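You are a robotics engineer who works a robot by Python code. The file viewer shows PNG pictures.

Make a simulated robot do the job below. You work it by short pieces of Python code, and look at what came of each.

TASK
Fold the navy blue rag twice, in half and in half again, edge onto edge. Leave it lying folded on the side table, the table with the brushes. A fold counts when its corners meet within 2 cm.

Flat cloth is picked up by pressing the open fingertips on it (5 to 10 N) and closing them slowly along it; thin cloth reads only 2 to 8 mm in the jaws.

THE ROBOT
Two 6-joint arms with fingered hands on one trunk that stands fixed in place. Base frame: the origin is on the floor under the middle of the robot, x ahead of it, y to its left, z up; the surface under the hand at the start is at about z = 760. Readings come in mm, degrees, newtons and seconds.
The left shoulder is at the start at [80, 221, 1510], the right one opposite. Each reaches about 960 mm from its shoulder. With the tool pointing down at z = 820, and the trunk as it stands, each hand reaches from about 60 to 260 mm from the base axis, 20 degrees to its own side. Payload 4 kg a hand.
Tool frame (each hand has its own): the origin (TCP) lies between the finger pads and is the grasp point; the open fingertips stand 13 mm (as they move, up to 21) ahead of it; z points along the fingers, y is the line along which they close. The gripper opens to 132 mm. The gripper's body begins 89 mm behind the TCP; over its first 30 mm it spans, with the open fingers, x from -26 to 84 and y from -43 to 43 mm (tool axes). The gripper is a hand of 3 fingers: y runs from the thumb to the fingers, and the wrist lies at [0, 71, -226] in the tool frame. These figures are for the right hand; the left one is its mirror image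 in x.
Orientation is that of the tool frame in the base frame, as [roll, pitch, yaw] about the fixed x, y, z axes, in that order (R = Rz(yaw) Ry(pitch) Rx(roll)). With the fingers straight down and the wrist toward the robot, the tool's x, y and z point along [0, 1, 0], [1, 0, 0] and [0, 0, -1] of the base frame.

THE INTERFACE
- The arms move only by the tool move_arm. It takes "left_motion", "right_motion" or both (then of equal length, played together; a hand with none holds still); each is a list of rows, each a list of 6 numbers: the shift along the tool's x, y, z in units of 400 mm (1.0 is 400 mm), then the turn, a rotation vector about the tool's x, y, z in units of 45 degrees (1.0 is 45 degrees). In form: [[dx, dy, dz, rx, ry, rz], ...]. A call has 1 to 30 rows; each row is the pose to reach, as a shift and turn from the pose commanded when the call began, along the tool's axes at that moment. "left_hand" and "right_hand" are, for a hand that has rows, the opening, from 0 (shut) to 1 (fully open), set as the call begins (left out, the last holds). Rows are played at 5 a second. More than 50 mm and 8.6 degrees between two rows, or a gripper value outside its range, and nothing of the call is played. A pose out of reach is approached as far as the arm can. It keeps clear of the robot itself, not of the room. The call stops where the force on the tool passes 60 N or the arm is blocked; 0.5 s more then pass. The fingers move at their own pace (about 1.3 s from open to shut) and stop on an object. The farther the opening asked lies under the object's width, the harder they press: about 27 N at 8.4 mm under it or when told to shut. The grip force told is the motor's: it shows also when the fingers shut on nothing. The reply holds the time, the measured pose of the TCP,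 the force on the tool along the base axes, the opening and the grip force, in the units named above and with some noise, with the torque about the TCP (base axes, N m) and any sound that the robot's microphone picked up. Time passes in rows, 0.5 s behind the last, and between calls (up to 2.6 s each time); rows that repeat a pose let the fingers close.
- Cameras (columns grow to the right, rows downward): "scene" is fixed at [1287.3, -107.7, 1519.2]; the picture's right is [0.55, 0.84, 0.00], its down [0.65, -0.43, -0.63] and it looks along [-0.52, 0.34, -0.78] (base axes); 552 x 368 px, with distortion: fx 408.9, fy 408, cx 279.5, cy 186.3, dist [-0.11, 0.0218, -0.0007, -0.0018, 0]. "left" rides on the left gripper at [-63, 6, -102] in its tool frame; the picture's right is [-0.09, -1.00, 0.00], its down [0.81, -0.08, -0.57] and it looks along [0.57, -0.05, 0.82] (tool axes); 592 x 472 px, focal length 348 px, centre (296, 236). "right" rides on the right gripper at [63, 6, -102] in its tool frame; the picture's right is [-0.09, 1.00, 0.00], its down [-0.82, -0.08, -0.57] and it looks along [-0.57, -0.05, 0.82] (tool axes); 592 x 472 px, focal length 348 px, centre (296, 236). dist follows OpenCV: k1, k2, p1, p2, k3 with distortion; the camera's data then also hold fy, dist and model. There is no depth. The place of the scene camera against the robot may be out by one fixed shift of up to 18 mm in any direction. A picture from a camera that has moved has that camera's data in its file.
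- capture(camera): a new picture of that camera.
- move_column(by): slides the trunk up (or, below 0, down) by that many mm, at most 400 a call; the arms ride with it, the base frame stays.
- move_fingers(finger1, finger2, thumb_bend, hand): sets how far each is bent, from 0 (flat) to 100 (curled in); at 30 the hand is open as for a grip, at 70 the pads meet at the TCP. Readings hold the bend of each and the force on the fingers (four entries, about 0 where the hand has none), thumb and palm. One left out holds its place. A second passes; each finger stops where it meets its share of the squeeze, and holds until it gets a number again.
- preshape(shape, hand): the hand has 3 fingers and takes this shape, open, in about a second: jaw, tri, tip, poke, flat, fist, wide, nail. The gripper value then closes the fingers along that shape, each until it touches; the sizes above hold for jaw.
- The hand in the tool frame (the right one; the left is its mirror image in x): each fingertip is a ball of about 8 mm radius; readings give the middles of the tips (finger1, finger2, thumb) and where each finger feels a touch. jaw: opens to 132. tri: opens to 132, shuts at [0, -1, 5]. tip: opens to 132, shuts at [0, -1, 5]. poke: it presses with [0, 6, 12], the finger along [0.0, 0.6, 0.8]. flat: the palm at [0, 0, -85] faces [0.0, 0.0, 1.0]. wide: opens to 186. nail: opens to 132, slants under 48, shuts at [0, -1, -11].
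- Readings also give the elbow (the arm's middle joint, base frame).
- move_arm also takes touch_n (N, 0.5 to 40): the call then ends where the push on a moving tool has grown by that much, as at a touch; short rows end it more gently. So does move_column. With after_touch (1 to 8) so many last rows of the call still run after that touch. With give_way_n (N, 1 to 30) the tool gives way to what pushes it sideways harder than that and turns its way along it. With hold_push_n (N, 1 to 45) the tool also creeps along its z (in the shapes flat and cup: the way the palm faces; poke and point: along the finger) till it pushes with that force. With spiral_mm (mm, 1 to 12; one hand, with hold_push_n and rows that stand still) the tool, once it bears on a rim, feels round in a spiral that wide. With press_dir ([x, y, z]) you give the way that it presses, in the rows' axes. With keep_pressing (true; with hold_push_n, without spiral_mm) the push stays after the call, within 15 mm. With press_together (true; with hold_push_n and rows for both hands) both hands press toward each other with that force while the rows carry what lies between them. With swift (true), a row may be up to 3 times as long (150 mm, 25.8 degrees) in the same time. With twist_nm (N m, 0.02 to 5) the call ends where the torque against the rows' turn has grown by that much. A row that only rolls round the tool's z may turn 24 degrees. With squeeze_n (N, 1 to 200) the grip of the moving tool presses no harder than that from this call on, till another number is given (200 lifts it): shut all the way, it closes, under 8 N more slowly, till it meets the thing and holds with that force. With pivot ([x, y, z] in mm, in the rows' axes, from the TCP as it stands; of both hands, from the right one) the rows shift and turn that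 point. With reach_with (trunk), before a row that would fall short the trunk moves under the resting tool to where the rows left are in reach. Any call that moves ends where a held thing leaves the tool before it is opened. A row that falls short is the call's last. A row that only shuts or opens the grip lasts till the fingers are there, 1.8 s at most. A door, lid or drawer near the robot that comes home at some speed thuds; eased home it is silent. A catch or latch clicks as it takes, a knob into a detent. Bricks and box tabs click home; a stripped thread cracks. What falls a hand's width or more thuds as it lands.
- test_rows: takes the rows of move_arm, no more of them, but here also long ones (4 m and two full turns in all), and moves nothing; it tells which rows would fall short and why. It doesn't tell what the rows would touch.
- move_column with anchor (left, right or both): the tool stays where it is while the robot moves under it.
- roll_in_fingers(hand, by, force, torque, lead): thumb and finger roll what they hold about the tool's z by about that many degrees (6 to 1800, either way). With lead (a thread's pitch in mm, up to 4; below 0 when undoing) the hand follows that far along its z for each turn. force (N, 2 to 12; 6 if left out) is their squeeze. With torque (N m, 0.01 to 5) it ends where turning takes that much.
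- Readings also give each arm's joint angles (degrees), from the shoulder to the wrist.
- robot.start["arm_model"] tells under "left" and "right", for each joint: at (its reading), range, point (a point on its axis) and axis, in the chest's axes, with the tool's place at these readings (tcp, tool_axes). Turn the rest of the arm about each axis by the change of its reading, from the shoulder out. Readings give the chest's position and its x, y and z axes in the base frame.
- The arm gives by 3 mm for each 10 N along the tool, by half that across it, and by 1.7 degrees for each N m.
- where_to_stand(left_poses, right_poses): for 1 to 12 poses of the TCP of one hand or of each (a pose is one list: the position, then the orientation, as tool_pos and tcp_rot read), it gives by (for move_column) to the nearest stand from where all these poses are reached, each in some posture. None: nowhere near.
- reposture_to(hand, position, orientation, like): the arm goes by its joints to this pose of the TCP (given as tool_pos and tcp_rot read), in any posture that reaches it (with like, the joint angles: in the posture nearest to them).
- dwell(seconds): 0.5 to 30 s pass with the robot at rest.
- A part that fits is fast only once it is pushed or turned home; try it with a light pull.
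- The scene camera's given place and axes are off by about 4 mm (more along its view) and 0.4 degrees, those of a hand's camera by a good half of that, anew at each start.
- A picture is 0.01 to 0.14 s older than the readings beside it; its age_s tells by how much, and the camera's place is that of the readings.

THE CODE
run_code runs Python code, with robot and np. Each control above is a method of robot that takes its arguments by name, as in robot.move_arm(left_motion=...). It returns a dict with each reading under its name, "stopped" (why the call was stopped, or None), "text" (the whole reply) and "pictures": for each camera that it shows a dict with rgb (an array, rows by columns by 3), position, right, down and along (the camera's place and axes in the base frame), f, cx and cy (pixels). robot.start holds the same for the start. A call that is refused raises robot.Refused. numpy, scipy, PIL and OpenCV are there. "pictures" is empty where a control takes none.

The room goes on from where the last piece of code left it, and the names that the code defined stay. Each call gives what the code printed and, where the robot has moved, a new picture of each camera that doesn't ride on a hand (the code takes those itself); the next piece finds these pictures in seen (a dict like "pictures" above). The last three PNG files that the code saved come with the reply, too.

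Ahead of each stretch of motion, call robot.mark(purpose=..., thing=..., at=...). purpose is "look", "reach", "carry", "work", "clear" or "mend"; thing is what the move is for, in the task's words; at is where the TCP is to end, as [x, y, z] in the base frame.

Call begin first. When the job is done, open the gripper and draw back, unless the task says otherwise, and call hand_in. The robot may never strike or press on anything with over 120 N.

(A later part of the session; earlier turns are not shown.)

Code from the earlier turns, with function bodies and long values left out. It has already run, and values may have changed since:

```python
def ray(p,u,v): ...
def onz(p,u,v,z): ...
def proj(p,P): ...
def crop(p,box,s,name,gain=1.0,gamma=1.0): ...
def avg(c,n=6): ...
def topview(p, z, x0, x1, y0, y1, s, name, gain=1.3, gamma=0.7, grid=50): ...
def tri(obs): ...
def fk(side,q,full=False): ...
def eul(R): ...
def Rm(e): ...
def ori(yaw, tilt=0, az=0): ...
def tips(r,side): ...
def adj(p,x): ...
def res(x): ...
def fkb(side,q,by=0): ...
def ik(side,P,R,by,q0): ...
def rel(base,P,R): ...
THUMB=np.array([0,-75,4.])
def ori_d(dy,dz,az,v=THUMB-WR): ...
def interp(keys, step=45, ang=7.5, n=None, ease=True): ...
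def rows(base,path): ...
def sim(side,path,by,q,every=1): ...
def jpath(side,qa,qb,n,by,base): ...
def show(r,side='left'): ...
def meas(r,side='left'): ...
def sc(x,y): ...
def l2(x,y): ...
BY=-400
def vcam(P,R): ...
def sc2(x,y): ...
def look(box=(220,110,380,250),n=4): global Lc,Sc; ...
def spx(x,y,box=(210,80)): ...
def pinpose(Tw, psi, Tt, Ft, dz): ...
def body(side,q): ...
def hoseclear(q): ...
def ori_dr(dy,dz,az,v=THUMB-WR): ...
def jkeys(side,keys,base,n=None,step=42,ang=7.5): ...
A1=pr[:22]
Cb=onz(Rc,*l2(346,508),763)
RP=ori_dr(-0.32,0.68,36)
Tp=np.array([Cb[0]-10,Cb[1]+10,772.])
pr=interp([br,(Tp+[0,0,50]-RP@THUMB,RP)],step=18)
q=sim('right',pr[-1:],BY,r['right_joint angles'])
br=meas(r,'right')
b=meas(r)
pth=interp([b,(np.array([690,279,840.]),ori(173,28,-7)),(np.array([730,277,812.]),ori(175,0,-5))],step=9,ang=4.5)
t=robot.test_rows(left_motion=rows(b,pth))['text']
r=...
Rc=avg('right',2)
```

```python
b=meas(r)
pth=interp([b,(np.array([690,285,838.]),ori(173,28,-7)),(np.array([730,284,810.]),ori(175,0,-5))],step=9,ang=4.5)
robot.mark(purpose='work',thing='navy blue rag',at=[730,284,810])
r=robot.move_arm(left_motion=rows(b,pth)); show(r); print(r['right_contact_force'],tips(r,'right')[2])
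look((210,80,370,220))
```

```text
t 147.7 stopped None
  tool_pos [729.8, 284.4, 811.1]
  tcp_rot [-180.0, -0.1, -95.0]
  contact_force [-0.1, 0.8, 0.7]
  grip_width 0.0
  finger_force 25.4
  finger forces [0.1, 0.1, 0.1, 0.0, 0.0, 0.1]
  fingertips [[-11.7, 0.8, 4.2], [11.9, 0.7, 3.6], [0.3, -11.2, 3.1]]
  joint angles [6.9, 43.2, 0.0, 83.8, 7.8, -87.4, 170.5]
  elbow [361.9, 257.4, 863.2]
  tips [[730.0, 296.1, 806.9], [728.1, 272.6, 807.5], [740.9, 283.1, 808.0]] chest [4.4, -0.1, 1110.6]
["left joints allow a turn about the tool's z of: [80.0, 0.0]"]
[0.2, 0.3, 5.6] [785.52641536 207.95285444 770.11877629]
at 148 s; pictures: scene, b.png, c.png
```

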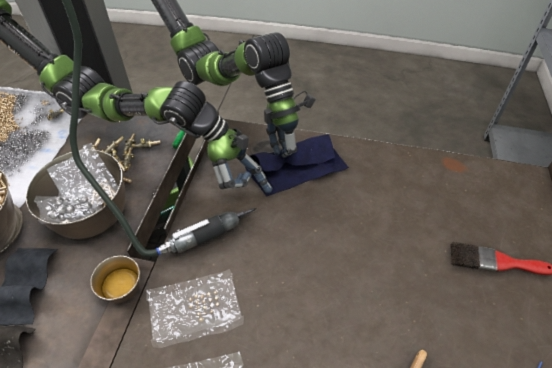

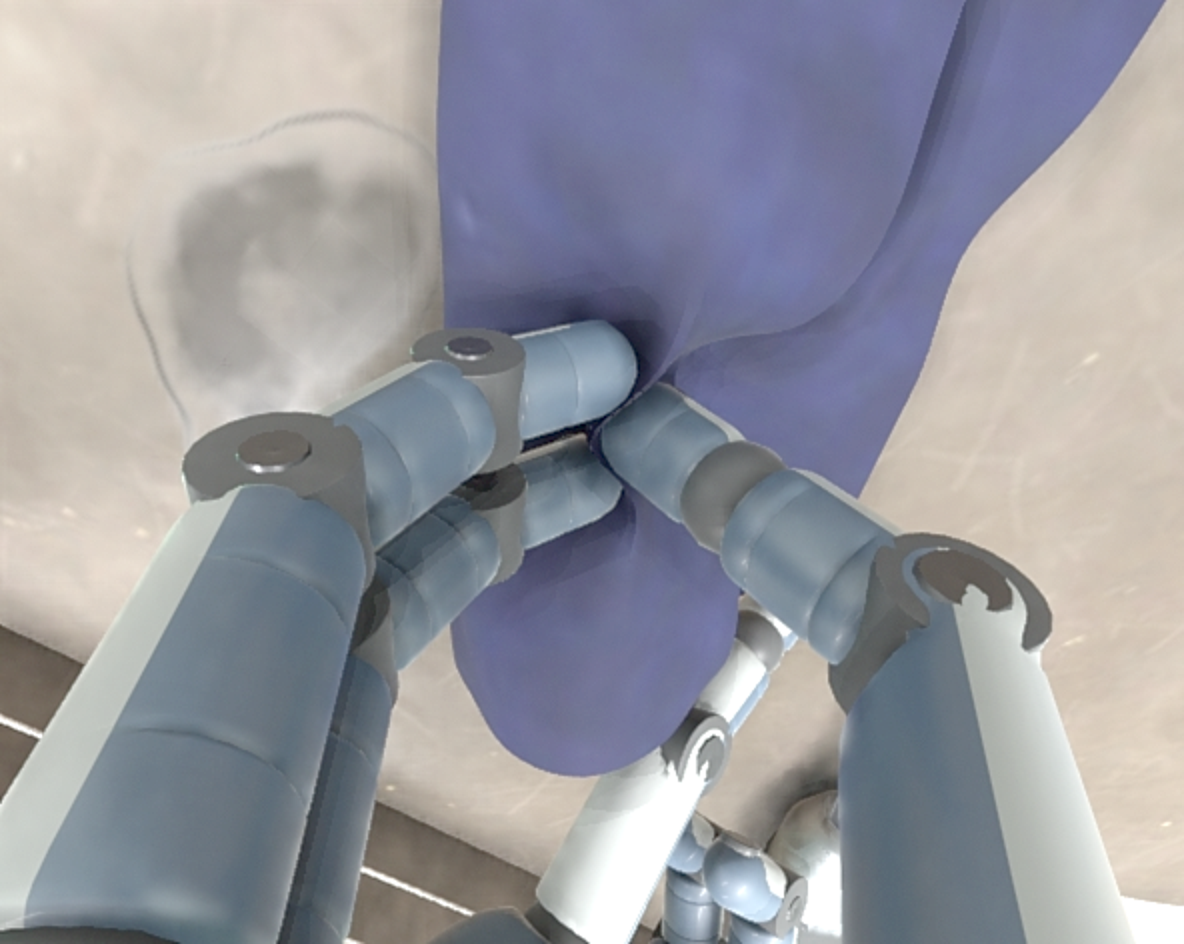

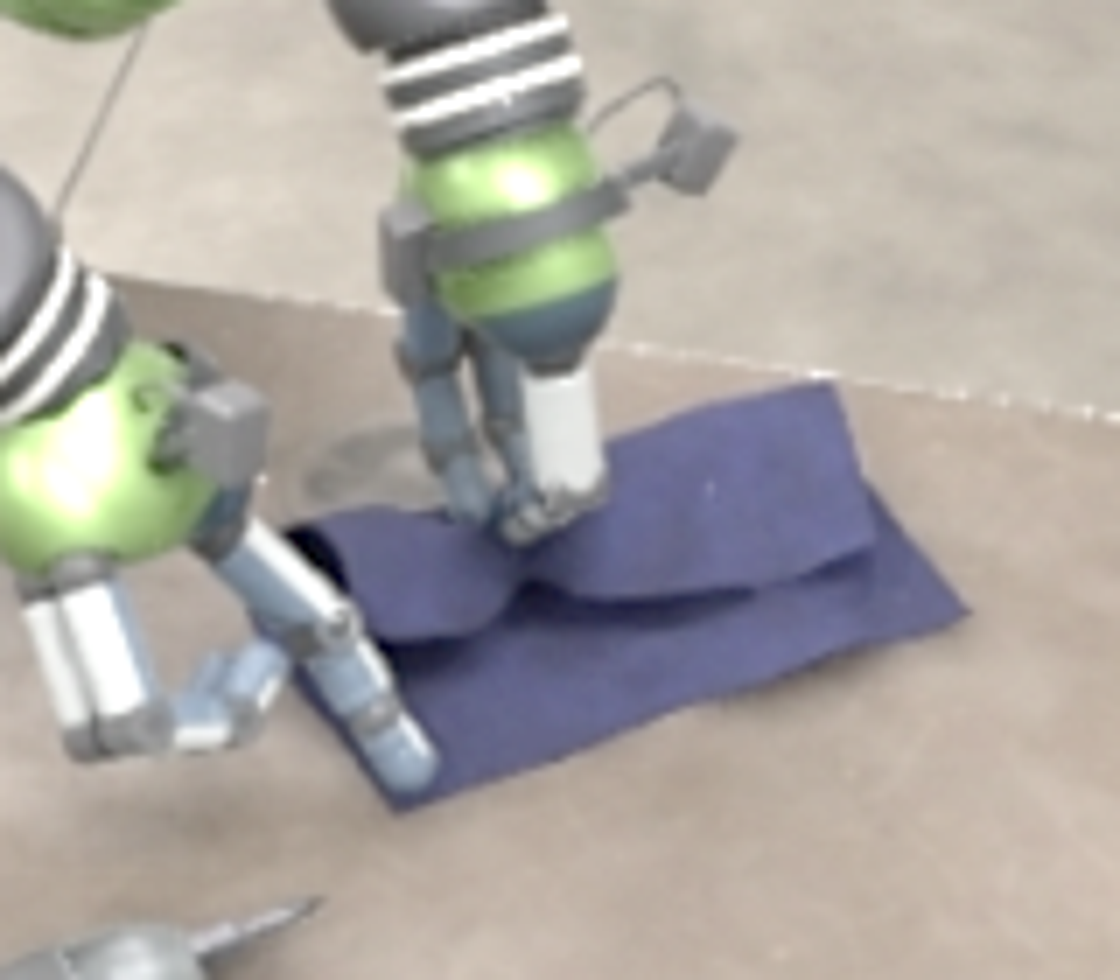

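```python
print('B',onz(Sc,*spx(972,612),763).round(),'A',[onz(Sc,*spx(875,545),z).round() for z in(770,785,800)])
b=meas(r)
pth=interp([b,(np.array([744,283,802.]),ori(174,0)),(np.array([755,282,792.]),ori(172,0))],step=6,ang=2)
robot.mark(purpose='work',thing='navy blue rag',at=[755,282,792])
r=robot.move_arm(left_motion=rows(b,pth)); show(r); print(r['right_contact_force'],tips(r,'right')[2])
look((210,80,370,220)); Rc=avg('right',2); crop(Rc,(0,0,592,472),2,'a.png',1.25,0.62)
```

```text
B [833. 417. 763.] A [array([793., 403., 770.]), array([803., 393., 785.]), array([814., 383., 800.])]
t 149.9 stopped None
  tool_pos [757.0, 281.3, 791.2]
  tcp_rot [179.9, 0.3, -98.0]
  contact_force [0.4, -0.3, 0.3]
  grip_width 0.0
  finger_force 25.2
  finger forces [0.0, 0.0, 0.0, 0.0, 0.0, 0.0]
  fingertips [[-11.7, 0.8, 4.2], [11.9, 0.7, 3.6], [0.3, -11.2, 3.1]]
  joint angles [6.6, 45.9, 0.0, 75.1, 9.2, -82.0, 167.3]
  elbow [375.3, 255.4, 875.8]
  tips [[757.8, 293.0, 787.1], [754.6, 269.6, 787.5], [768.0, 279.5, 788.1]] chest [4.5, -0.1, 1110.6]
["left joints allow a turn about the tool's z of: [100.0, 0.0]"]
[-0.5, -0.7, 4.7] [785.52641536 207.95285444 770.11877629]
at 150 s; pictures: scene, b.png, c.png, a.png
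```

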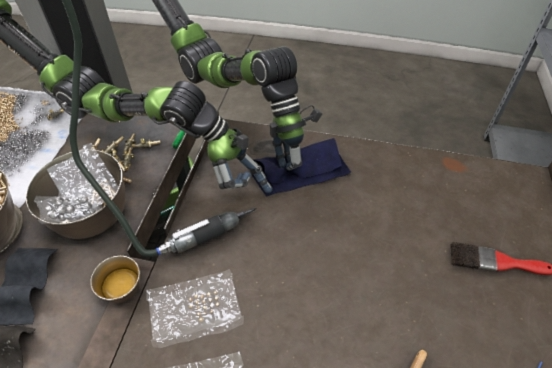

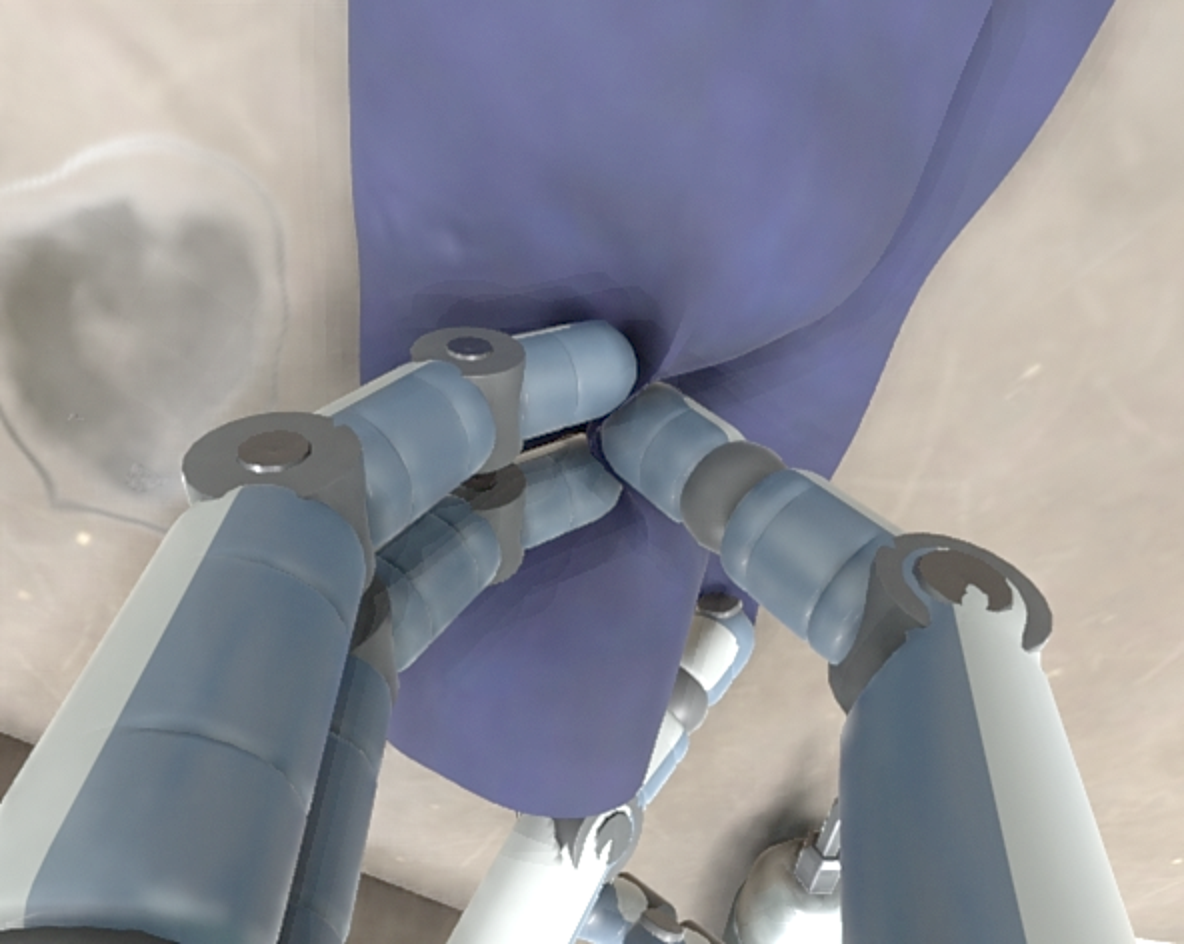

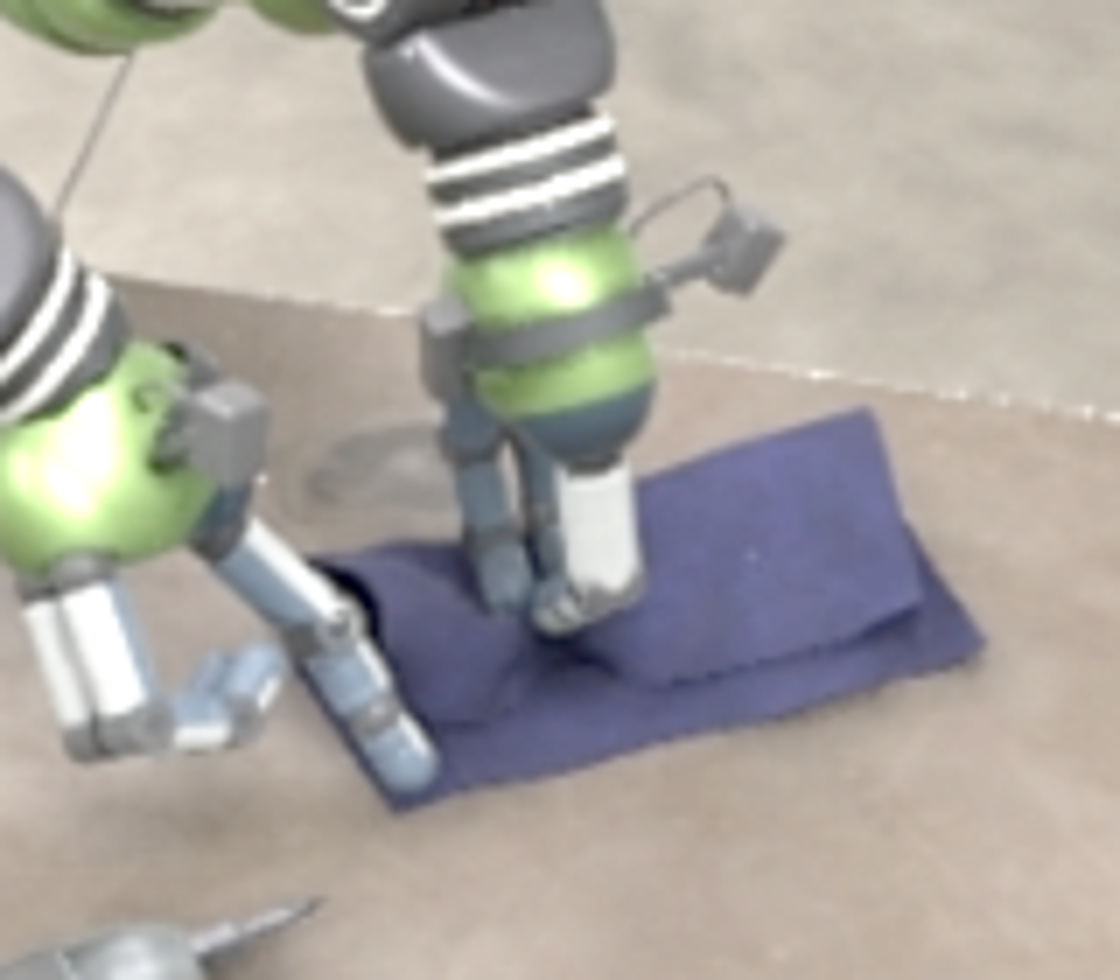

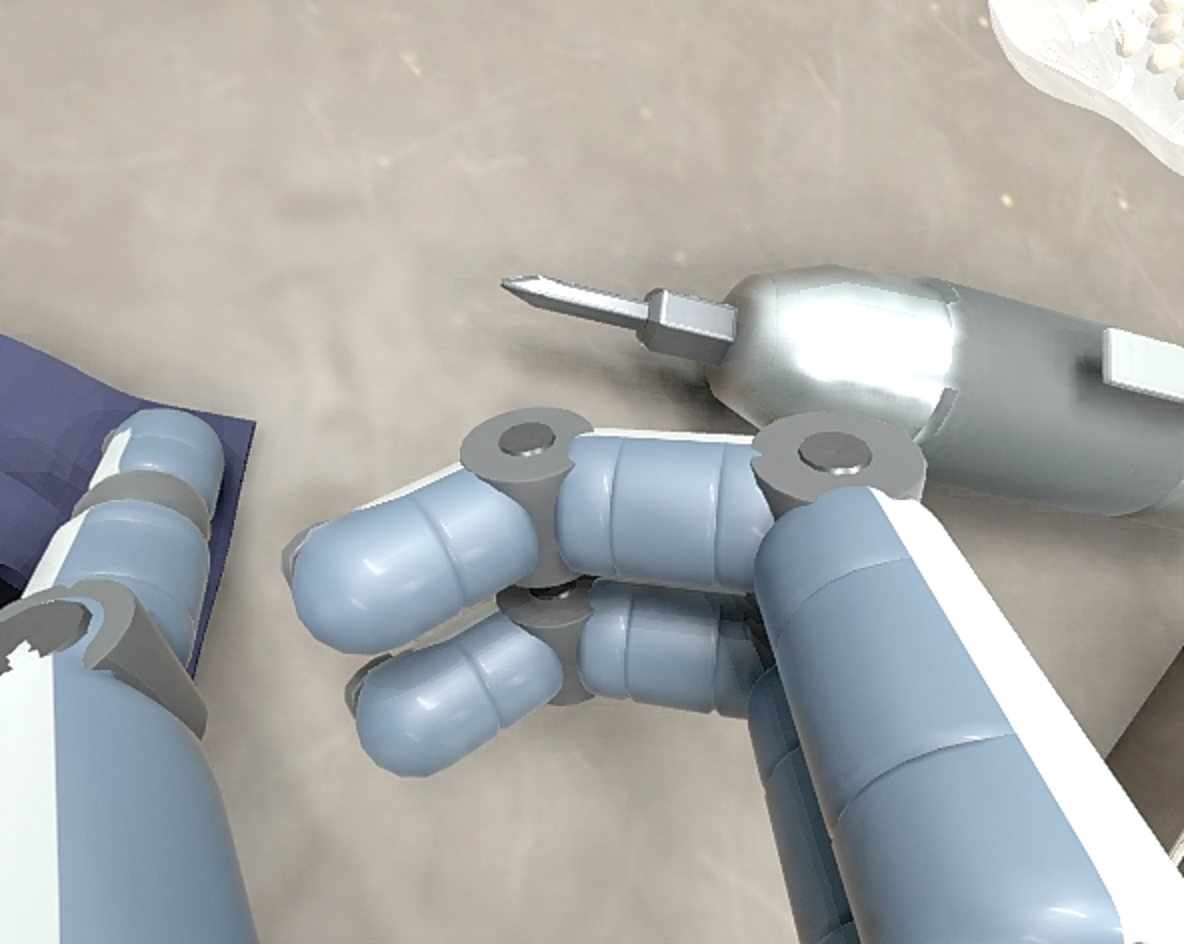

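```python
be=np.array([onz(Lc,*l2(*p),763) for p in [(1113,0),(1040,130),(935,270),(890,350),(835,470),(757,600)]]); print(be.round())
bs=np.array([onz(Sc,*spx(*p),763) for p in [(398,815),(500,785),(600,755),(700,730),(800,705),(900,678),(988,648)]]); print(bs.round())
F=tips(r,'left')[:2].mean(0); Cb=np.array([797,199.]); Bb=bs[-1,:2]; et=(Bb-Cb)/np.linalg.norm(Bb-Cb); nn=np.array([et[1],-et[0]])
print('az',np.degrees(np.arctan2(et[1],et[0])),'len',np.linalg.norm(Bb-Cb),'fingers t,s',(F[:2]-Cb)@et,-(F[:2]-Cb)@nn)
print('edge t,s',np.c_[(be[:,:2]-Cb)@et,(be[:,:2]-Cb)@nn].round())
# at the pinch: D(800,175) A(871,372) fingers (777.5,266.6)
D0=np.array([800,175.]);A0=np.array([871,372.]);e0=(A0-D0)/np.linalg.norm(A0-D0);n0=np.array([e0[1],-e0[0]]);F0=np.array([777.5,266.6]); print('pinch t,s',(F0-D0)@e0,-(F0-D0)@n0,np.linalg.norm(A0-D0))
for z in (766,775): a=onz(Sc,*spx(922,605),z); print('A',a.round(),(a[:2]-Cb)@et,(a[:2]-Cb)@nn)
```

```text
[[841. 339. 763.]
 [836. 321. 763.]
 [823. 297. 763.]
 [818. 281. 763.]
 [811. 252. 763.]
 [797. 211. 763.]]
[[799. 198. 763.]
 [807. 234. 763.]
 [815. 269. 763.]
 [824. 304. 763.]
 [834. 339. 763.]
 [843. 376. 763.]
 [849. 411. 763.]]
az 76.16428302195027 len 218.1070794958004 fingers t,s 70.19042400886856 59.265330233153115
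edge t,s [[147.   9.]
 [128.   8.]
 [102.   2.]
 [ 85.   1.]
 [ 54.   1.]
 [ 11.  -2.]]
pinch t,s 78.54533153418657 52.22490683749203 209.40391591371923
A [823. 402. 766.] 203.16622230249976 -23.751417567604754
A [828. 396. 775.] 198.7104839873676 -16.749400497695415
at 150 s; pictures: none, as the robot has not moved
```

```python
b=meas(r); d=np.array([14,9,0.])
robot.mark(purpose='work',thing='navy blue rag',at=[771,290,779])
r=robot.move_arm(left_motion=rows(b,[(b[0]+d*s-[0,0,k],b[1]) for s,k in((.25,0),(.6,1),(.9,3),(1,6),(1,9))]))
r=robot.move_arm(left_motion=[[0]*6]*3,hold_push_n=4,keep_pressing=True); show(r)
br=meas(r,'right')
robot.mark(purpose='clear',thing='navy blue rag',at=[float(a) for a in (br[0]+[-25,-25,50]).round()])
r=robot.move_arm(right_motion=rows(br,interp([br,(br[0]+[-2,-8,14],br[1]),(br[0]+[-25,-28,50],br[1])],step=14))); show(r,'right'); print(r['left_contact_force'])
look((210,80,370,220)); Rc=avg('right',2); crop(Rc,(0,0,592,472),2,'a.png',1.25,0.62)
```

```text
t 152.0 stopped None
  tool_pos [769.0, 292.3, 782.1]
  tcp_rot [179.9, 0.2, -98.0]
  contact_force [0.0, 0.1, 1.9]
  grip_width 0.0
  finger_force 24.6
  finger forces [0.1, 0.0, 0.0, 0.1, 0.0, 0.0]
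  fingertips [[-11.7, 0.8, 4.2], [11.9, 0.7, 3.6], [0.3, -11.2, 3.1]]
  joint angles [7.4, 47.5, 0.0, 70.2, 9.9, -78.9, 166.1]
  elbow [383.4, 258.8, 884.1]
  tips [[769.8, 304.0, 777.9], [766.6, 280.6, 778.5], [780.0, 290.5, 779.0]] chest [4.4, -0.1, 1110.6]
["left joints allow a turn about the tool's z of: [90.0, 0.0]"]
t 154.0 stopped None
  tool_pos [768.7, 109.6, 843.2]
  tcp_rot [155.1, -41.4, 25.1]
  contact_force [-0.3, 0.0, 0.0]
  grip_width 57.5
  finger_force 0.1
  finger forces [0.0, 0.0, 0.0, 0.0, 0.0, 0.1]
  fingertips [[12.0, -21.7, -44.1], [-12.0, -22.1, -43.8], [0.1, -75.0, 3.7]]
  joint angles [-28.8, 45.6, 0.0, 76.0, 12.6, -79.6, 90.5]
  elbow [340.4, -77.7, 873.2]
  tips [[742.1, 139.4, 874.3], [726.0, 132.1, 858.1], [761.5, 179.6, 817.1]] chest [4.7, -0.1, 1110.7]
["right joints allow a turn about the tool's z of: [70.0, -270.0]"]
[0.2, -0.7, 4.0]
at 154 s; pictures: scene, b.png, c.png, a.png
```

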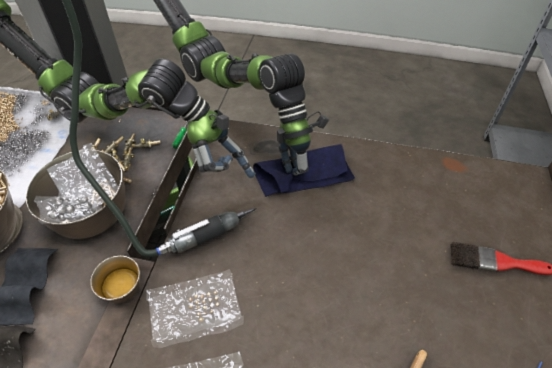

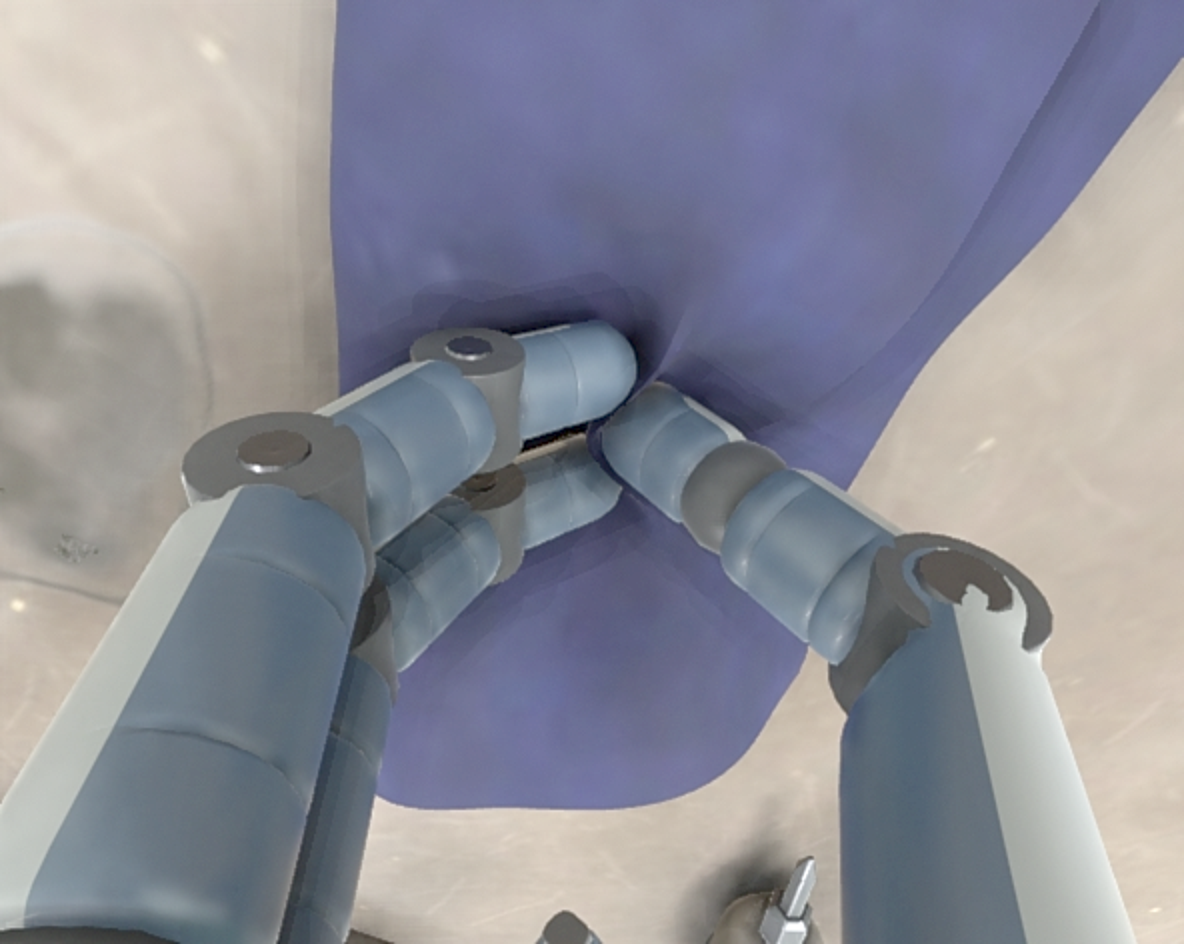

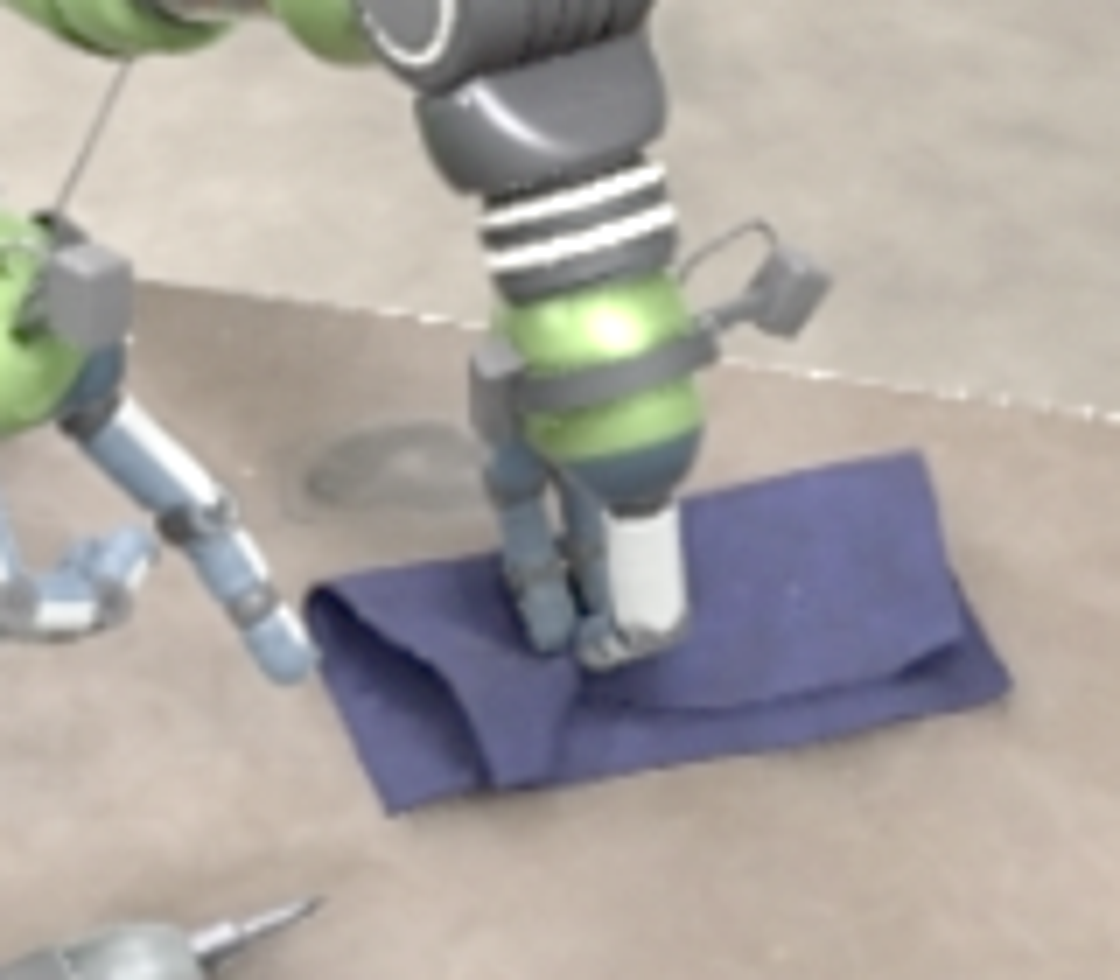

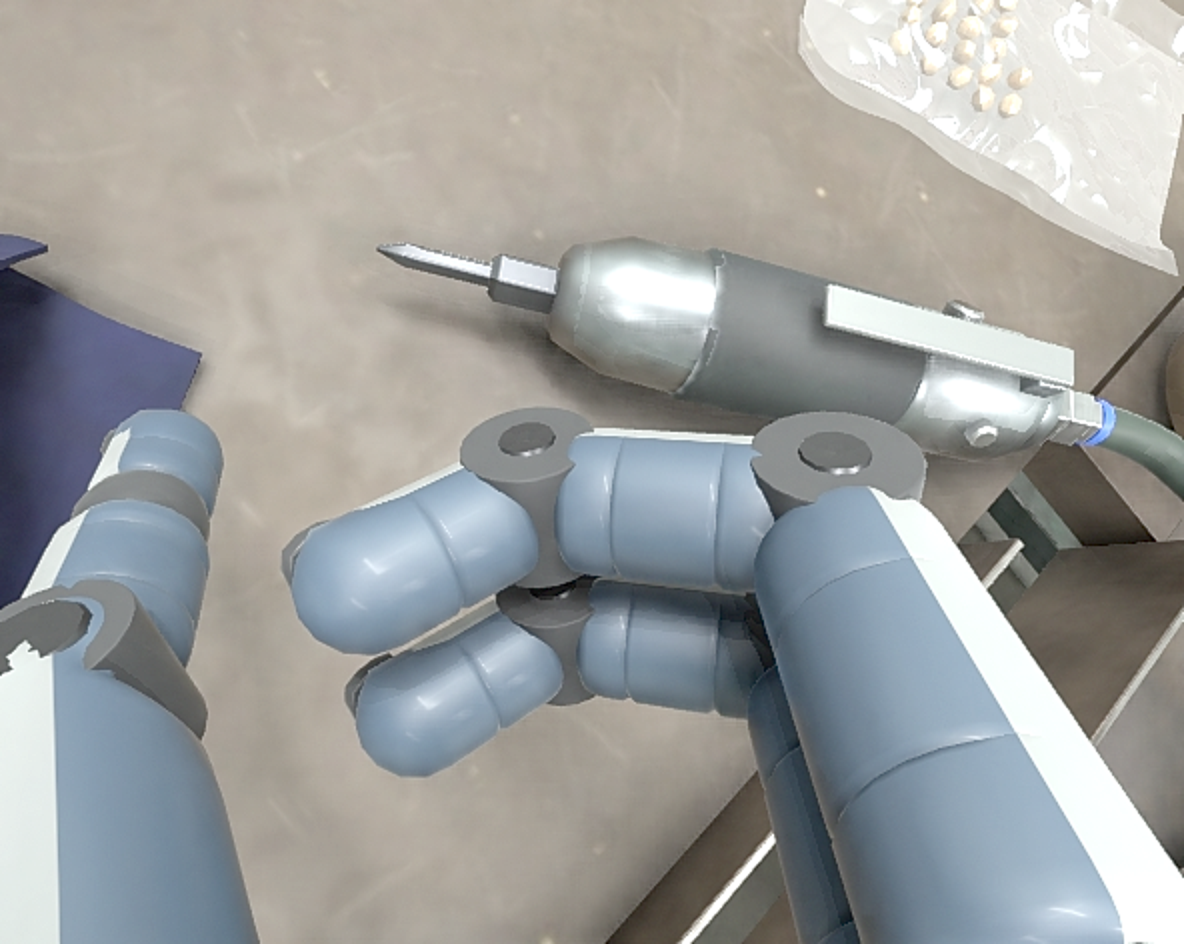

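```python
import inspect
look((210,80,370,220))
```

```text
at 154 s; pictures: b.png, c.png
```

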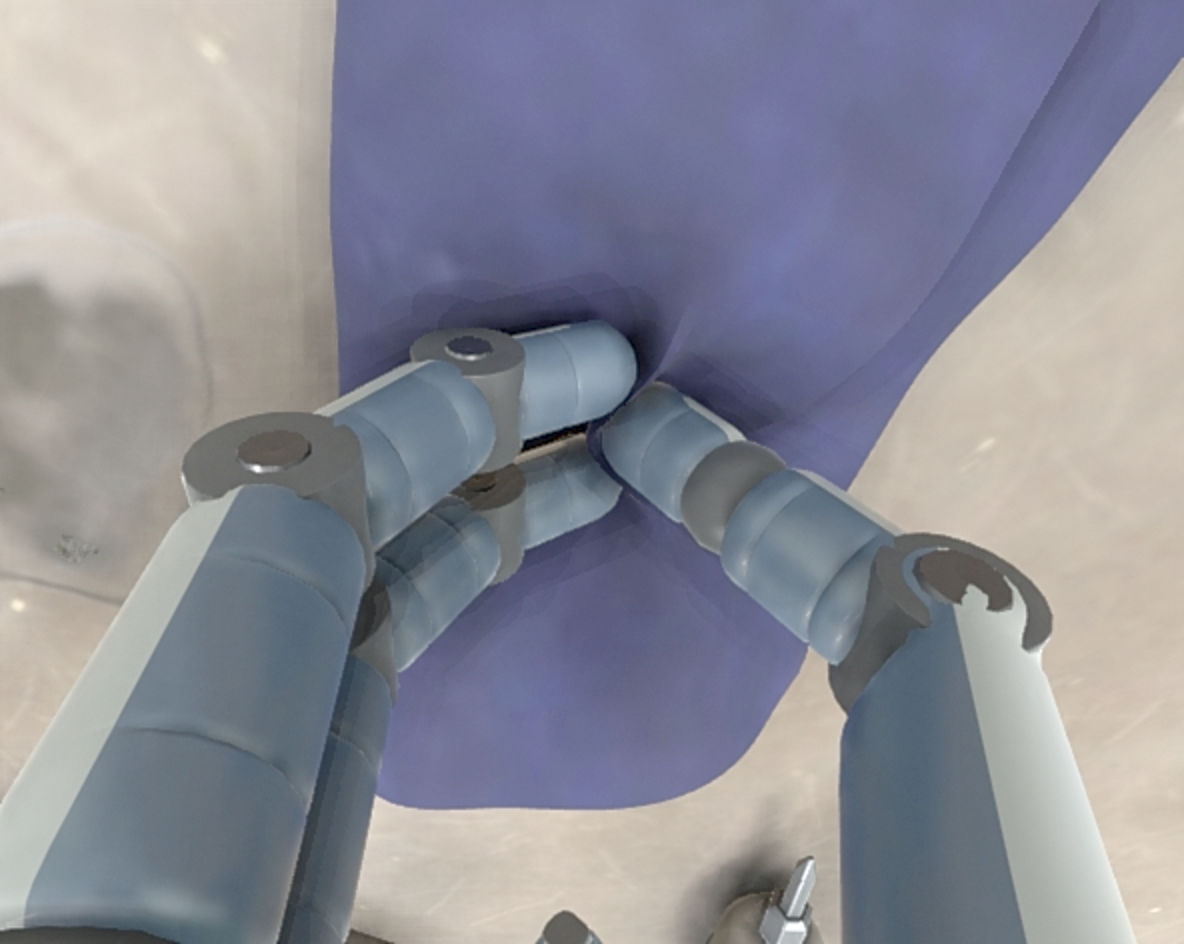

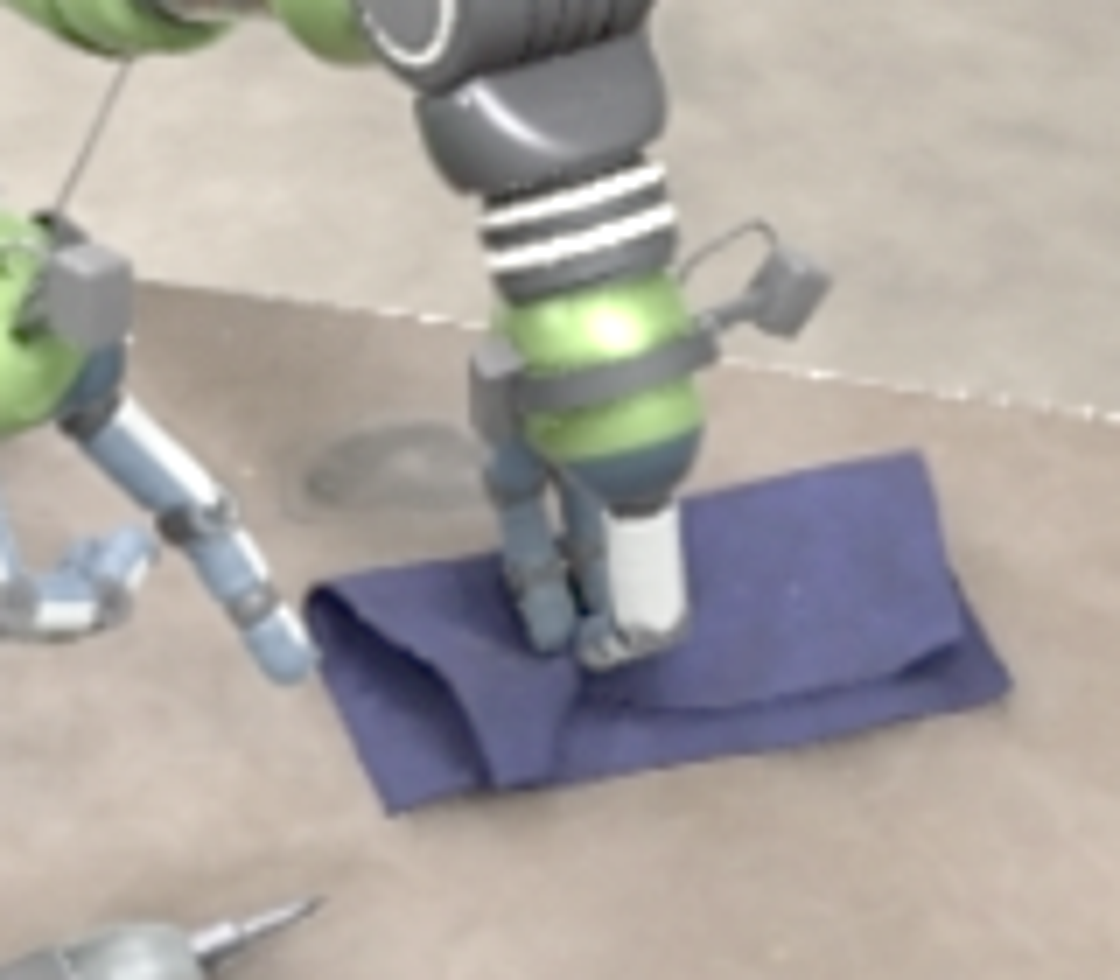

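```python
Rc=avg('right',2); crop(Rc,(0,0,592,472),2,'a.png',1.25,0.62)
topview(Sc,765,660,920,140,460,3.5,'d.png',1.4,0.62)
for nm,px,z in [('C',(388,812),762),('B',(1013,688),762),('A',(963,638),775),('D',(492,790),766),('loopL',(918,452),790),('loopR',(310,595),785)]:
    print(nm,onz(Sc,*spx(*px),z).round())
show(r,'left');show(r,'right')
```

```text
C [796. 196. 762.]
B [868. 407. 762.]
A [848. 398. 775.]
D [809. 229. 766.]
loopL [779. 431. 790.]
loopR [716. 215. 785.]
t 154.0 stopped None
  tool_pos [770.5, 292.3, 779.0]
  tcp_rot [179.9, 0.2, -98.0]
  contact_force [0.2, -0.7, 4.0]
  grip_width 0.0
  finger_force 24.7
  finger forces [0.0, 0.0, 0.0, 0.0, 0.0, 0.0]
  fingertips [[-11.7, 0.8, 4.2], [11.9, 0.7, 3.6], [0.3, -11.2, 3.1]]
  joint angles [7.4, 47.3, 0.0, 70.2, 9.9, -78.5, 166.0]
  elbow [380.6, 255.6, 883.8]
  tips [[771.3, 304.0, 774.8], [768.1, 280.6, 775.4], [781.5, 290.5, 775.9]] chest [4.7, -0.1, 1110.7]
["right joints allow a turn about the tool's z of: [70.0, -270.0]"]
t 154.0 stopped None
  tool_pos [768.7, 109.6, 843.2]
  tcp_rot [155.1, -41.4, 25.1]
  contact_force [-0.3, 0.0, 0.0]
  grip_width 57.5
  finger_force 0.1
  finger forces [0.0, 0.0, 0.0, 0.0, 0.0, 0.1]
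  fingertips [[12.0, -21.7, -44.1], [-12.0, -22.1, -43.8], [0.1, -75.0, 3.7]]
  joint angles [-28.8, 45.6, 0.0, 76.0, 12.6, -79.6, 90.5]
  elbow [340.4, -77.7, 873.2]
  tips [[742.1, 139.4, 874.3], [726.0, 132.1, 858.1], [761.5, 179.6, 817.1]] chest [4.7, -0.1, 1110.7]
["right joints allow a turn about the tool's z of: [70.0, -270.0]"]
at 154 s; pictures: a.png, d.png
```

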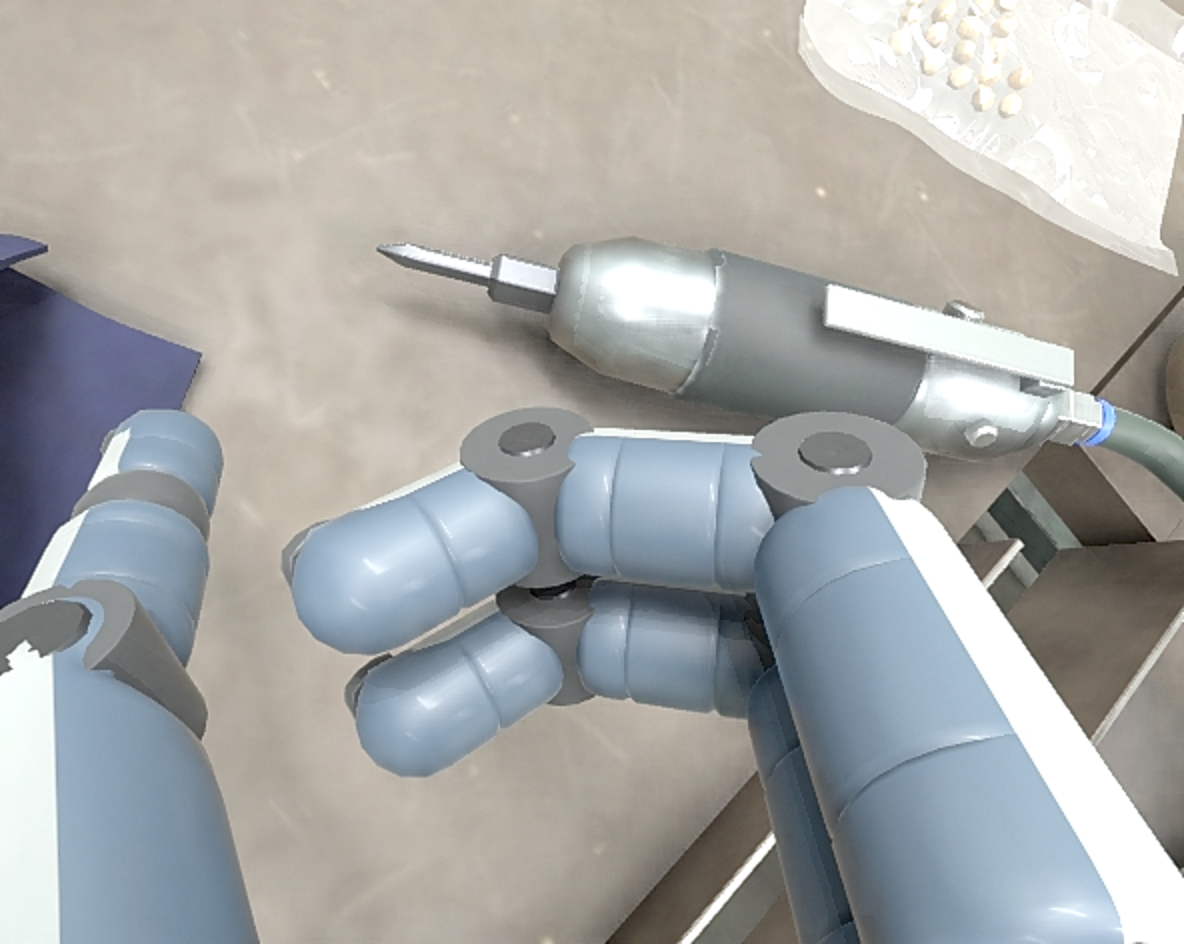

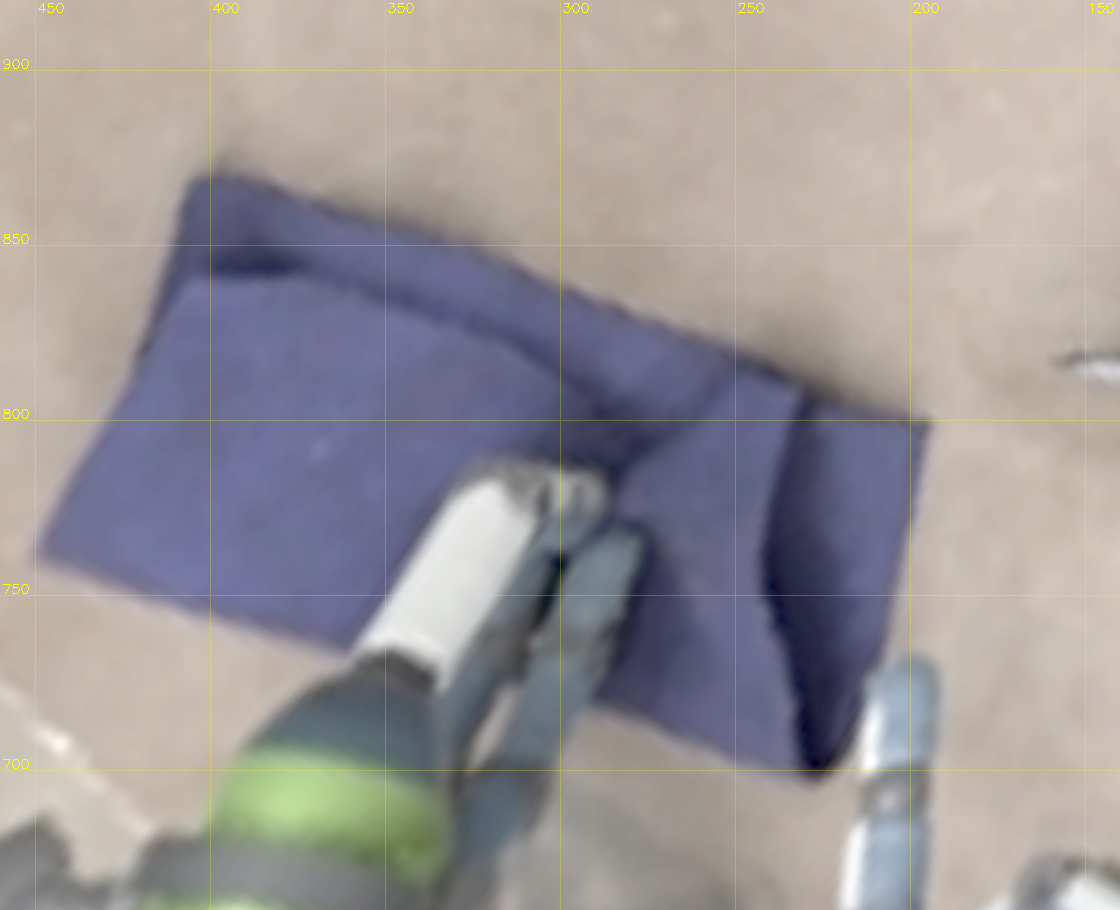

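```python
P0,R0=meas(r,'left')
P1=np.array([773.5,291.0,785.]); R1=ori(163)
robot.mark(purpose='work',thing='navy blue rag',at=P1.tolist())
path=interp([(P0,R0),(P0+[0,0,6],R0),(P1,R1)],step=4,ang=2.5,ease=False)
print(len(path))
r=robot.move_arm(left_motion=rows((P0,R0),path))
show(r,'left')
look((210,80,370,220))
topview(Sc,765,660,920,140,460,3.5,'d.png',1.4,0.62)
```

```text
6
t 155.7 stopped None
  tool_pos [774.3, 291.2, 783.2]
  tcp_rot [179.8, -0.1, -106.7]
  contact_force [0.0, 0.6, 0.7]
  grip_width 0.0
  finger_force 24.9
  finger forces [0.0, 0.1, 0.1, 0.0, 0.0, 0.0]
  fingertips [[-11.7, 0.8, 4.2], [11.9, 0.7, 3.6], [0.3, -11.2, 3.1]]
  joint angles [8.2, 48.8, 0.0, 68.1, 16.0, -79.9, 157.6]
  elbow [385.4, 264.2, 892.5]
  tips [[776.9, 302.6, 779.0], [770.2, 280.0, 779.6], [784.9, 287.7, 780.1]] chest [4.1, 2.6, 1110.4]
["left joints allow a turn about the tool's z of: [80.0, -10.0]"]
at 156 s; pictures: scene, b.png, c.png, d.png
```

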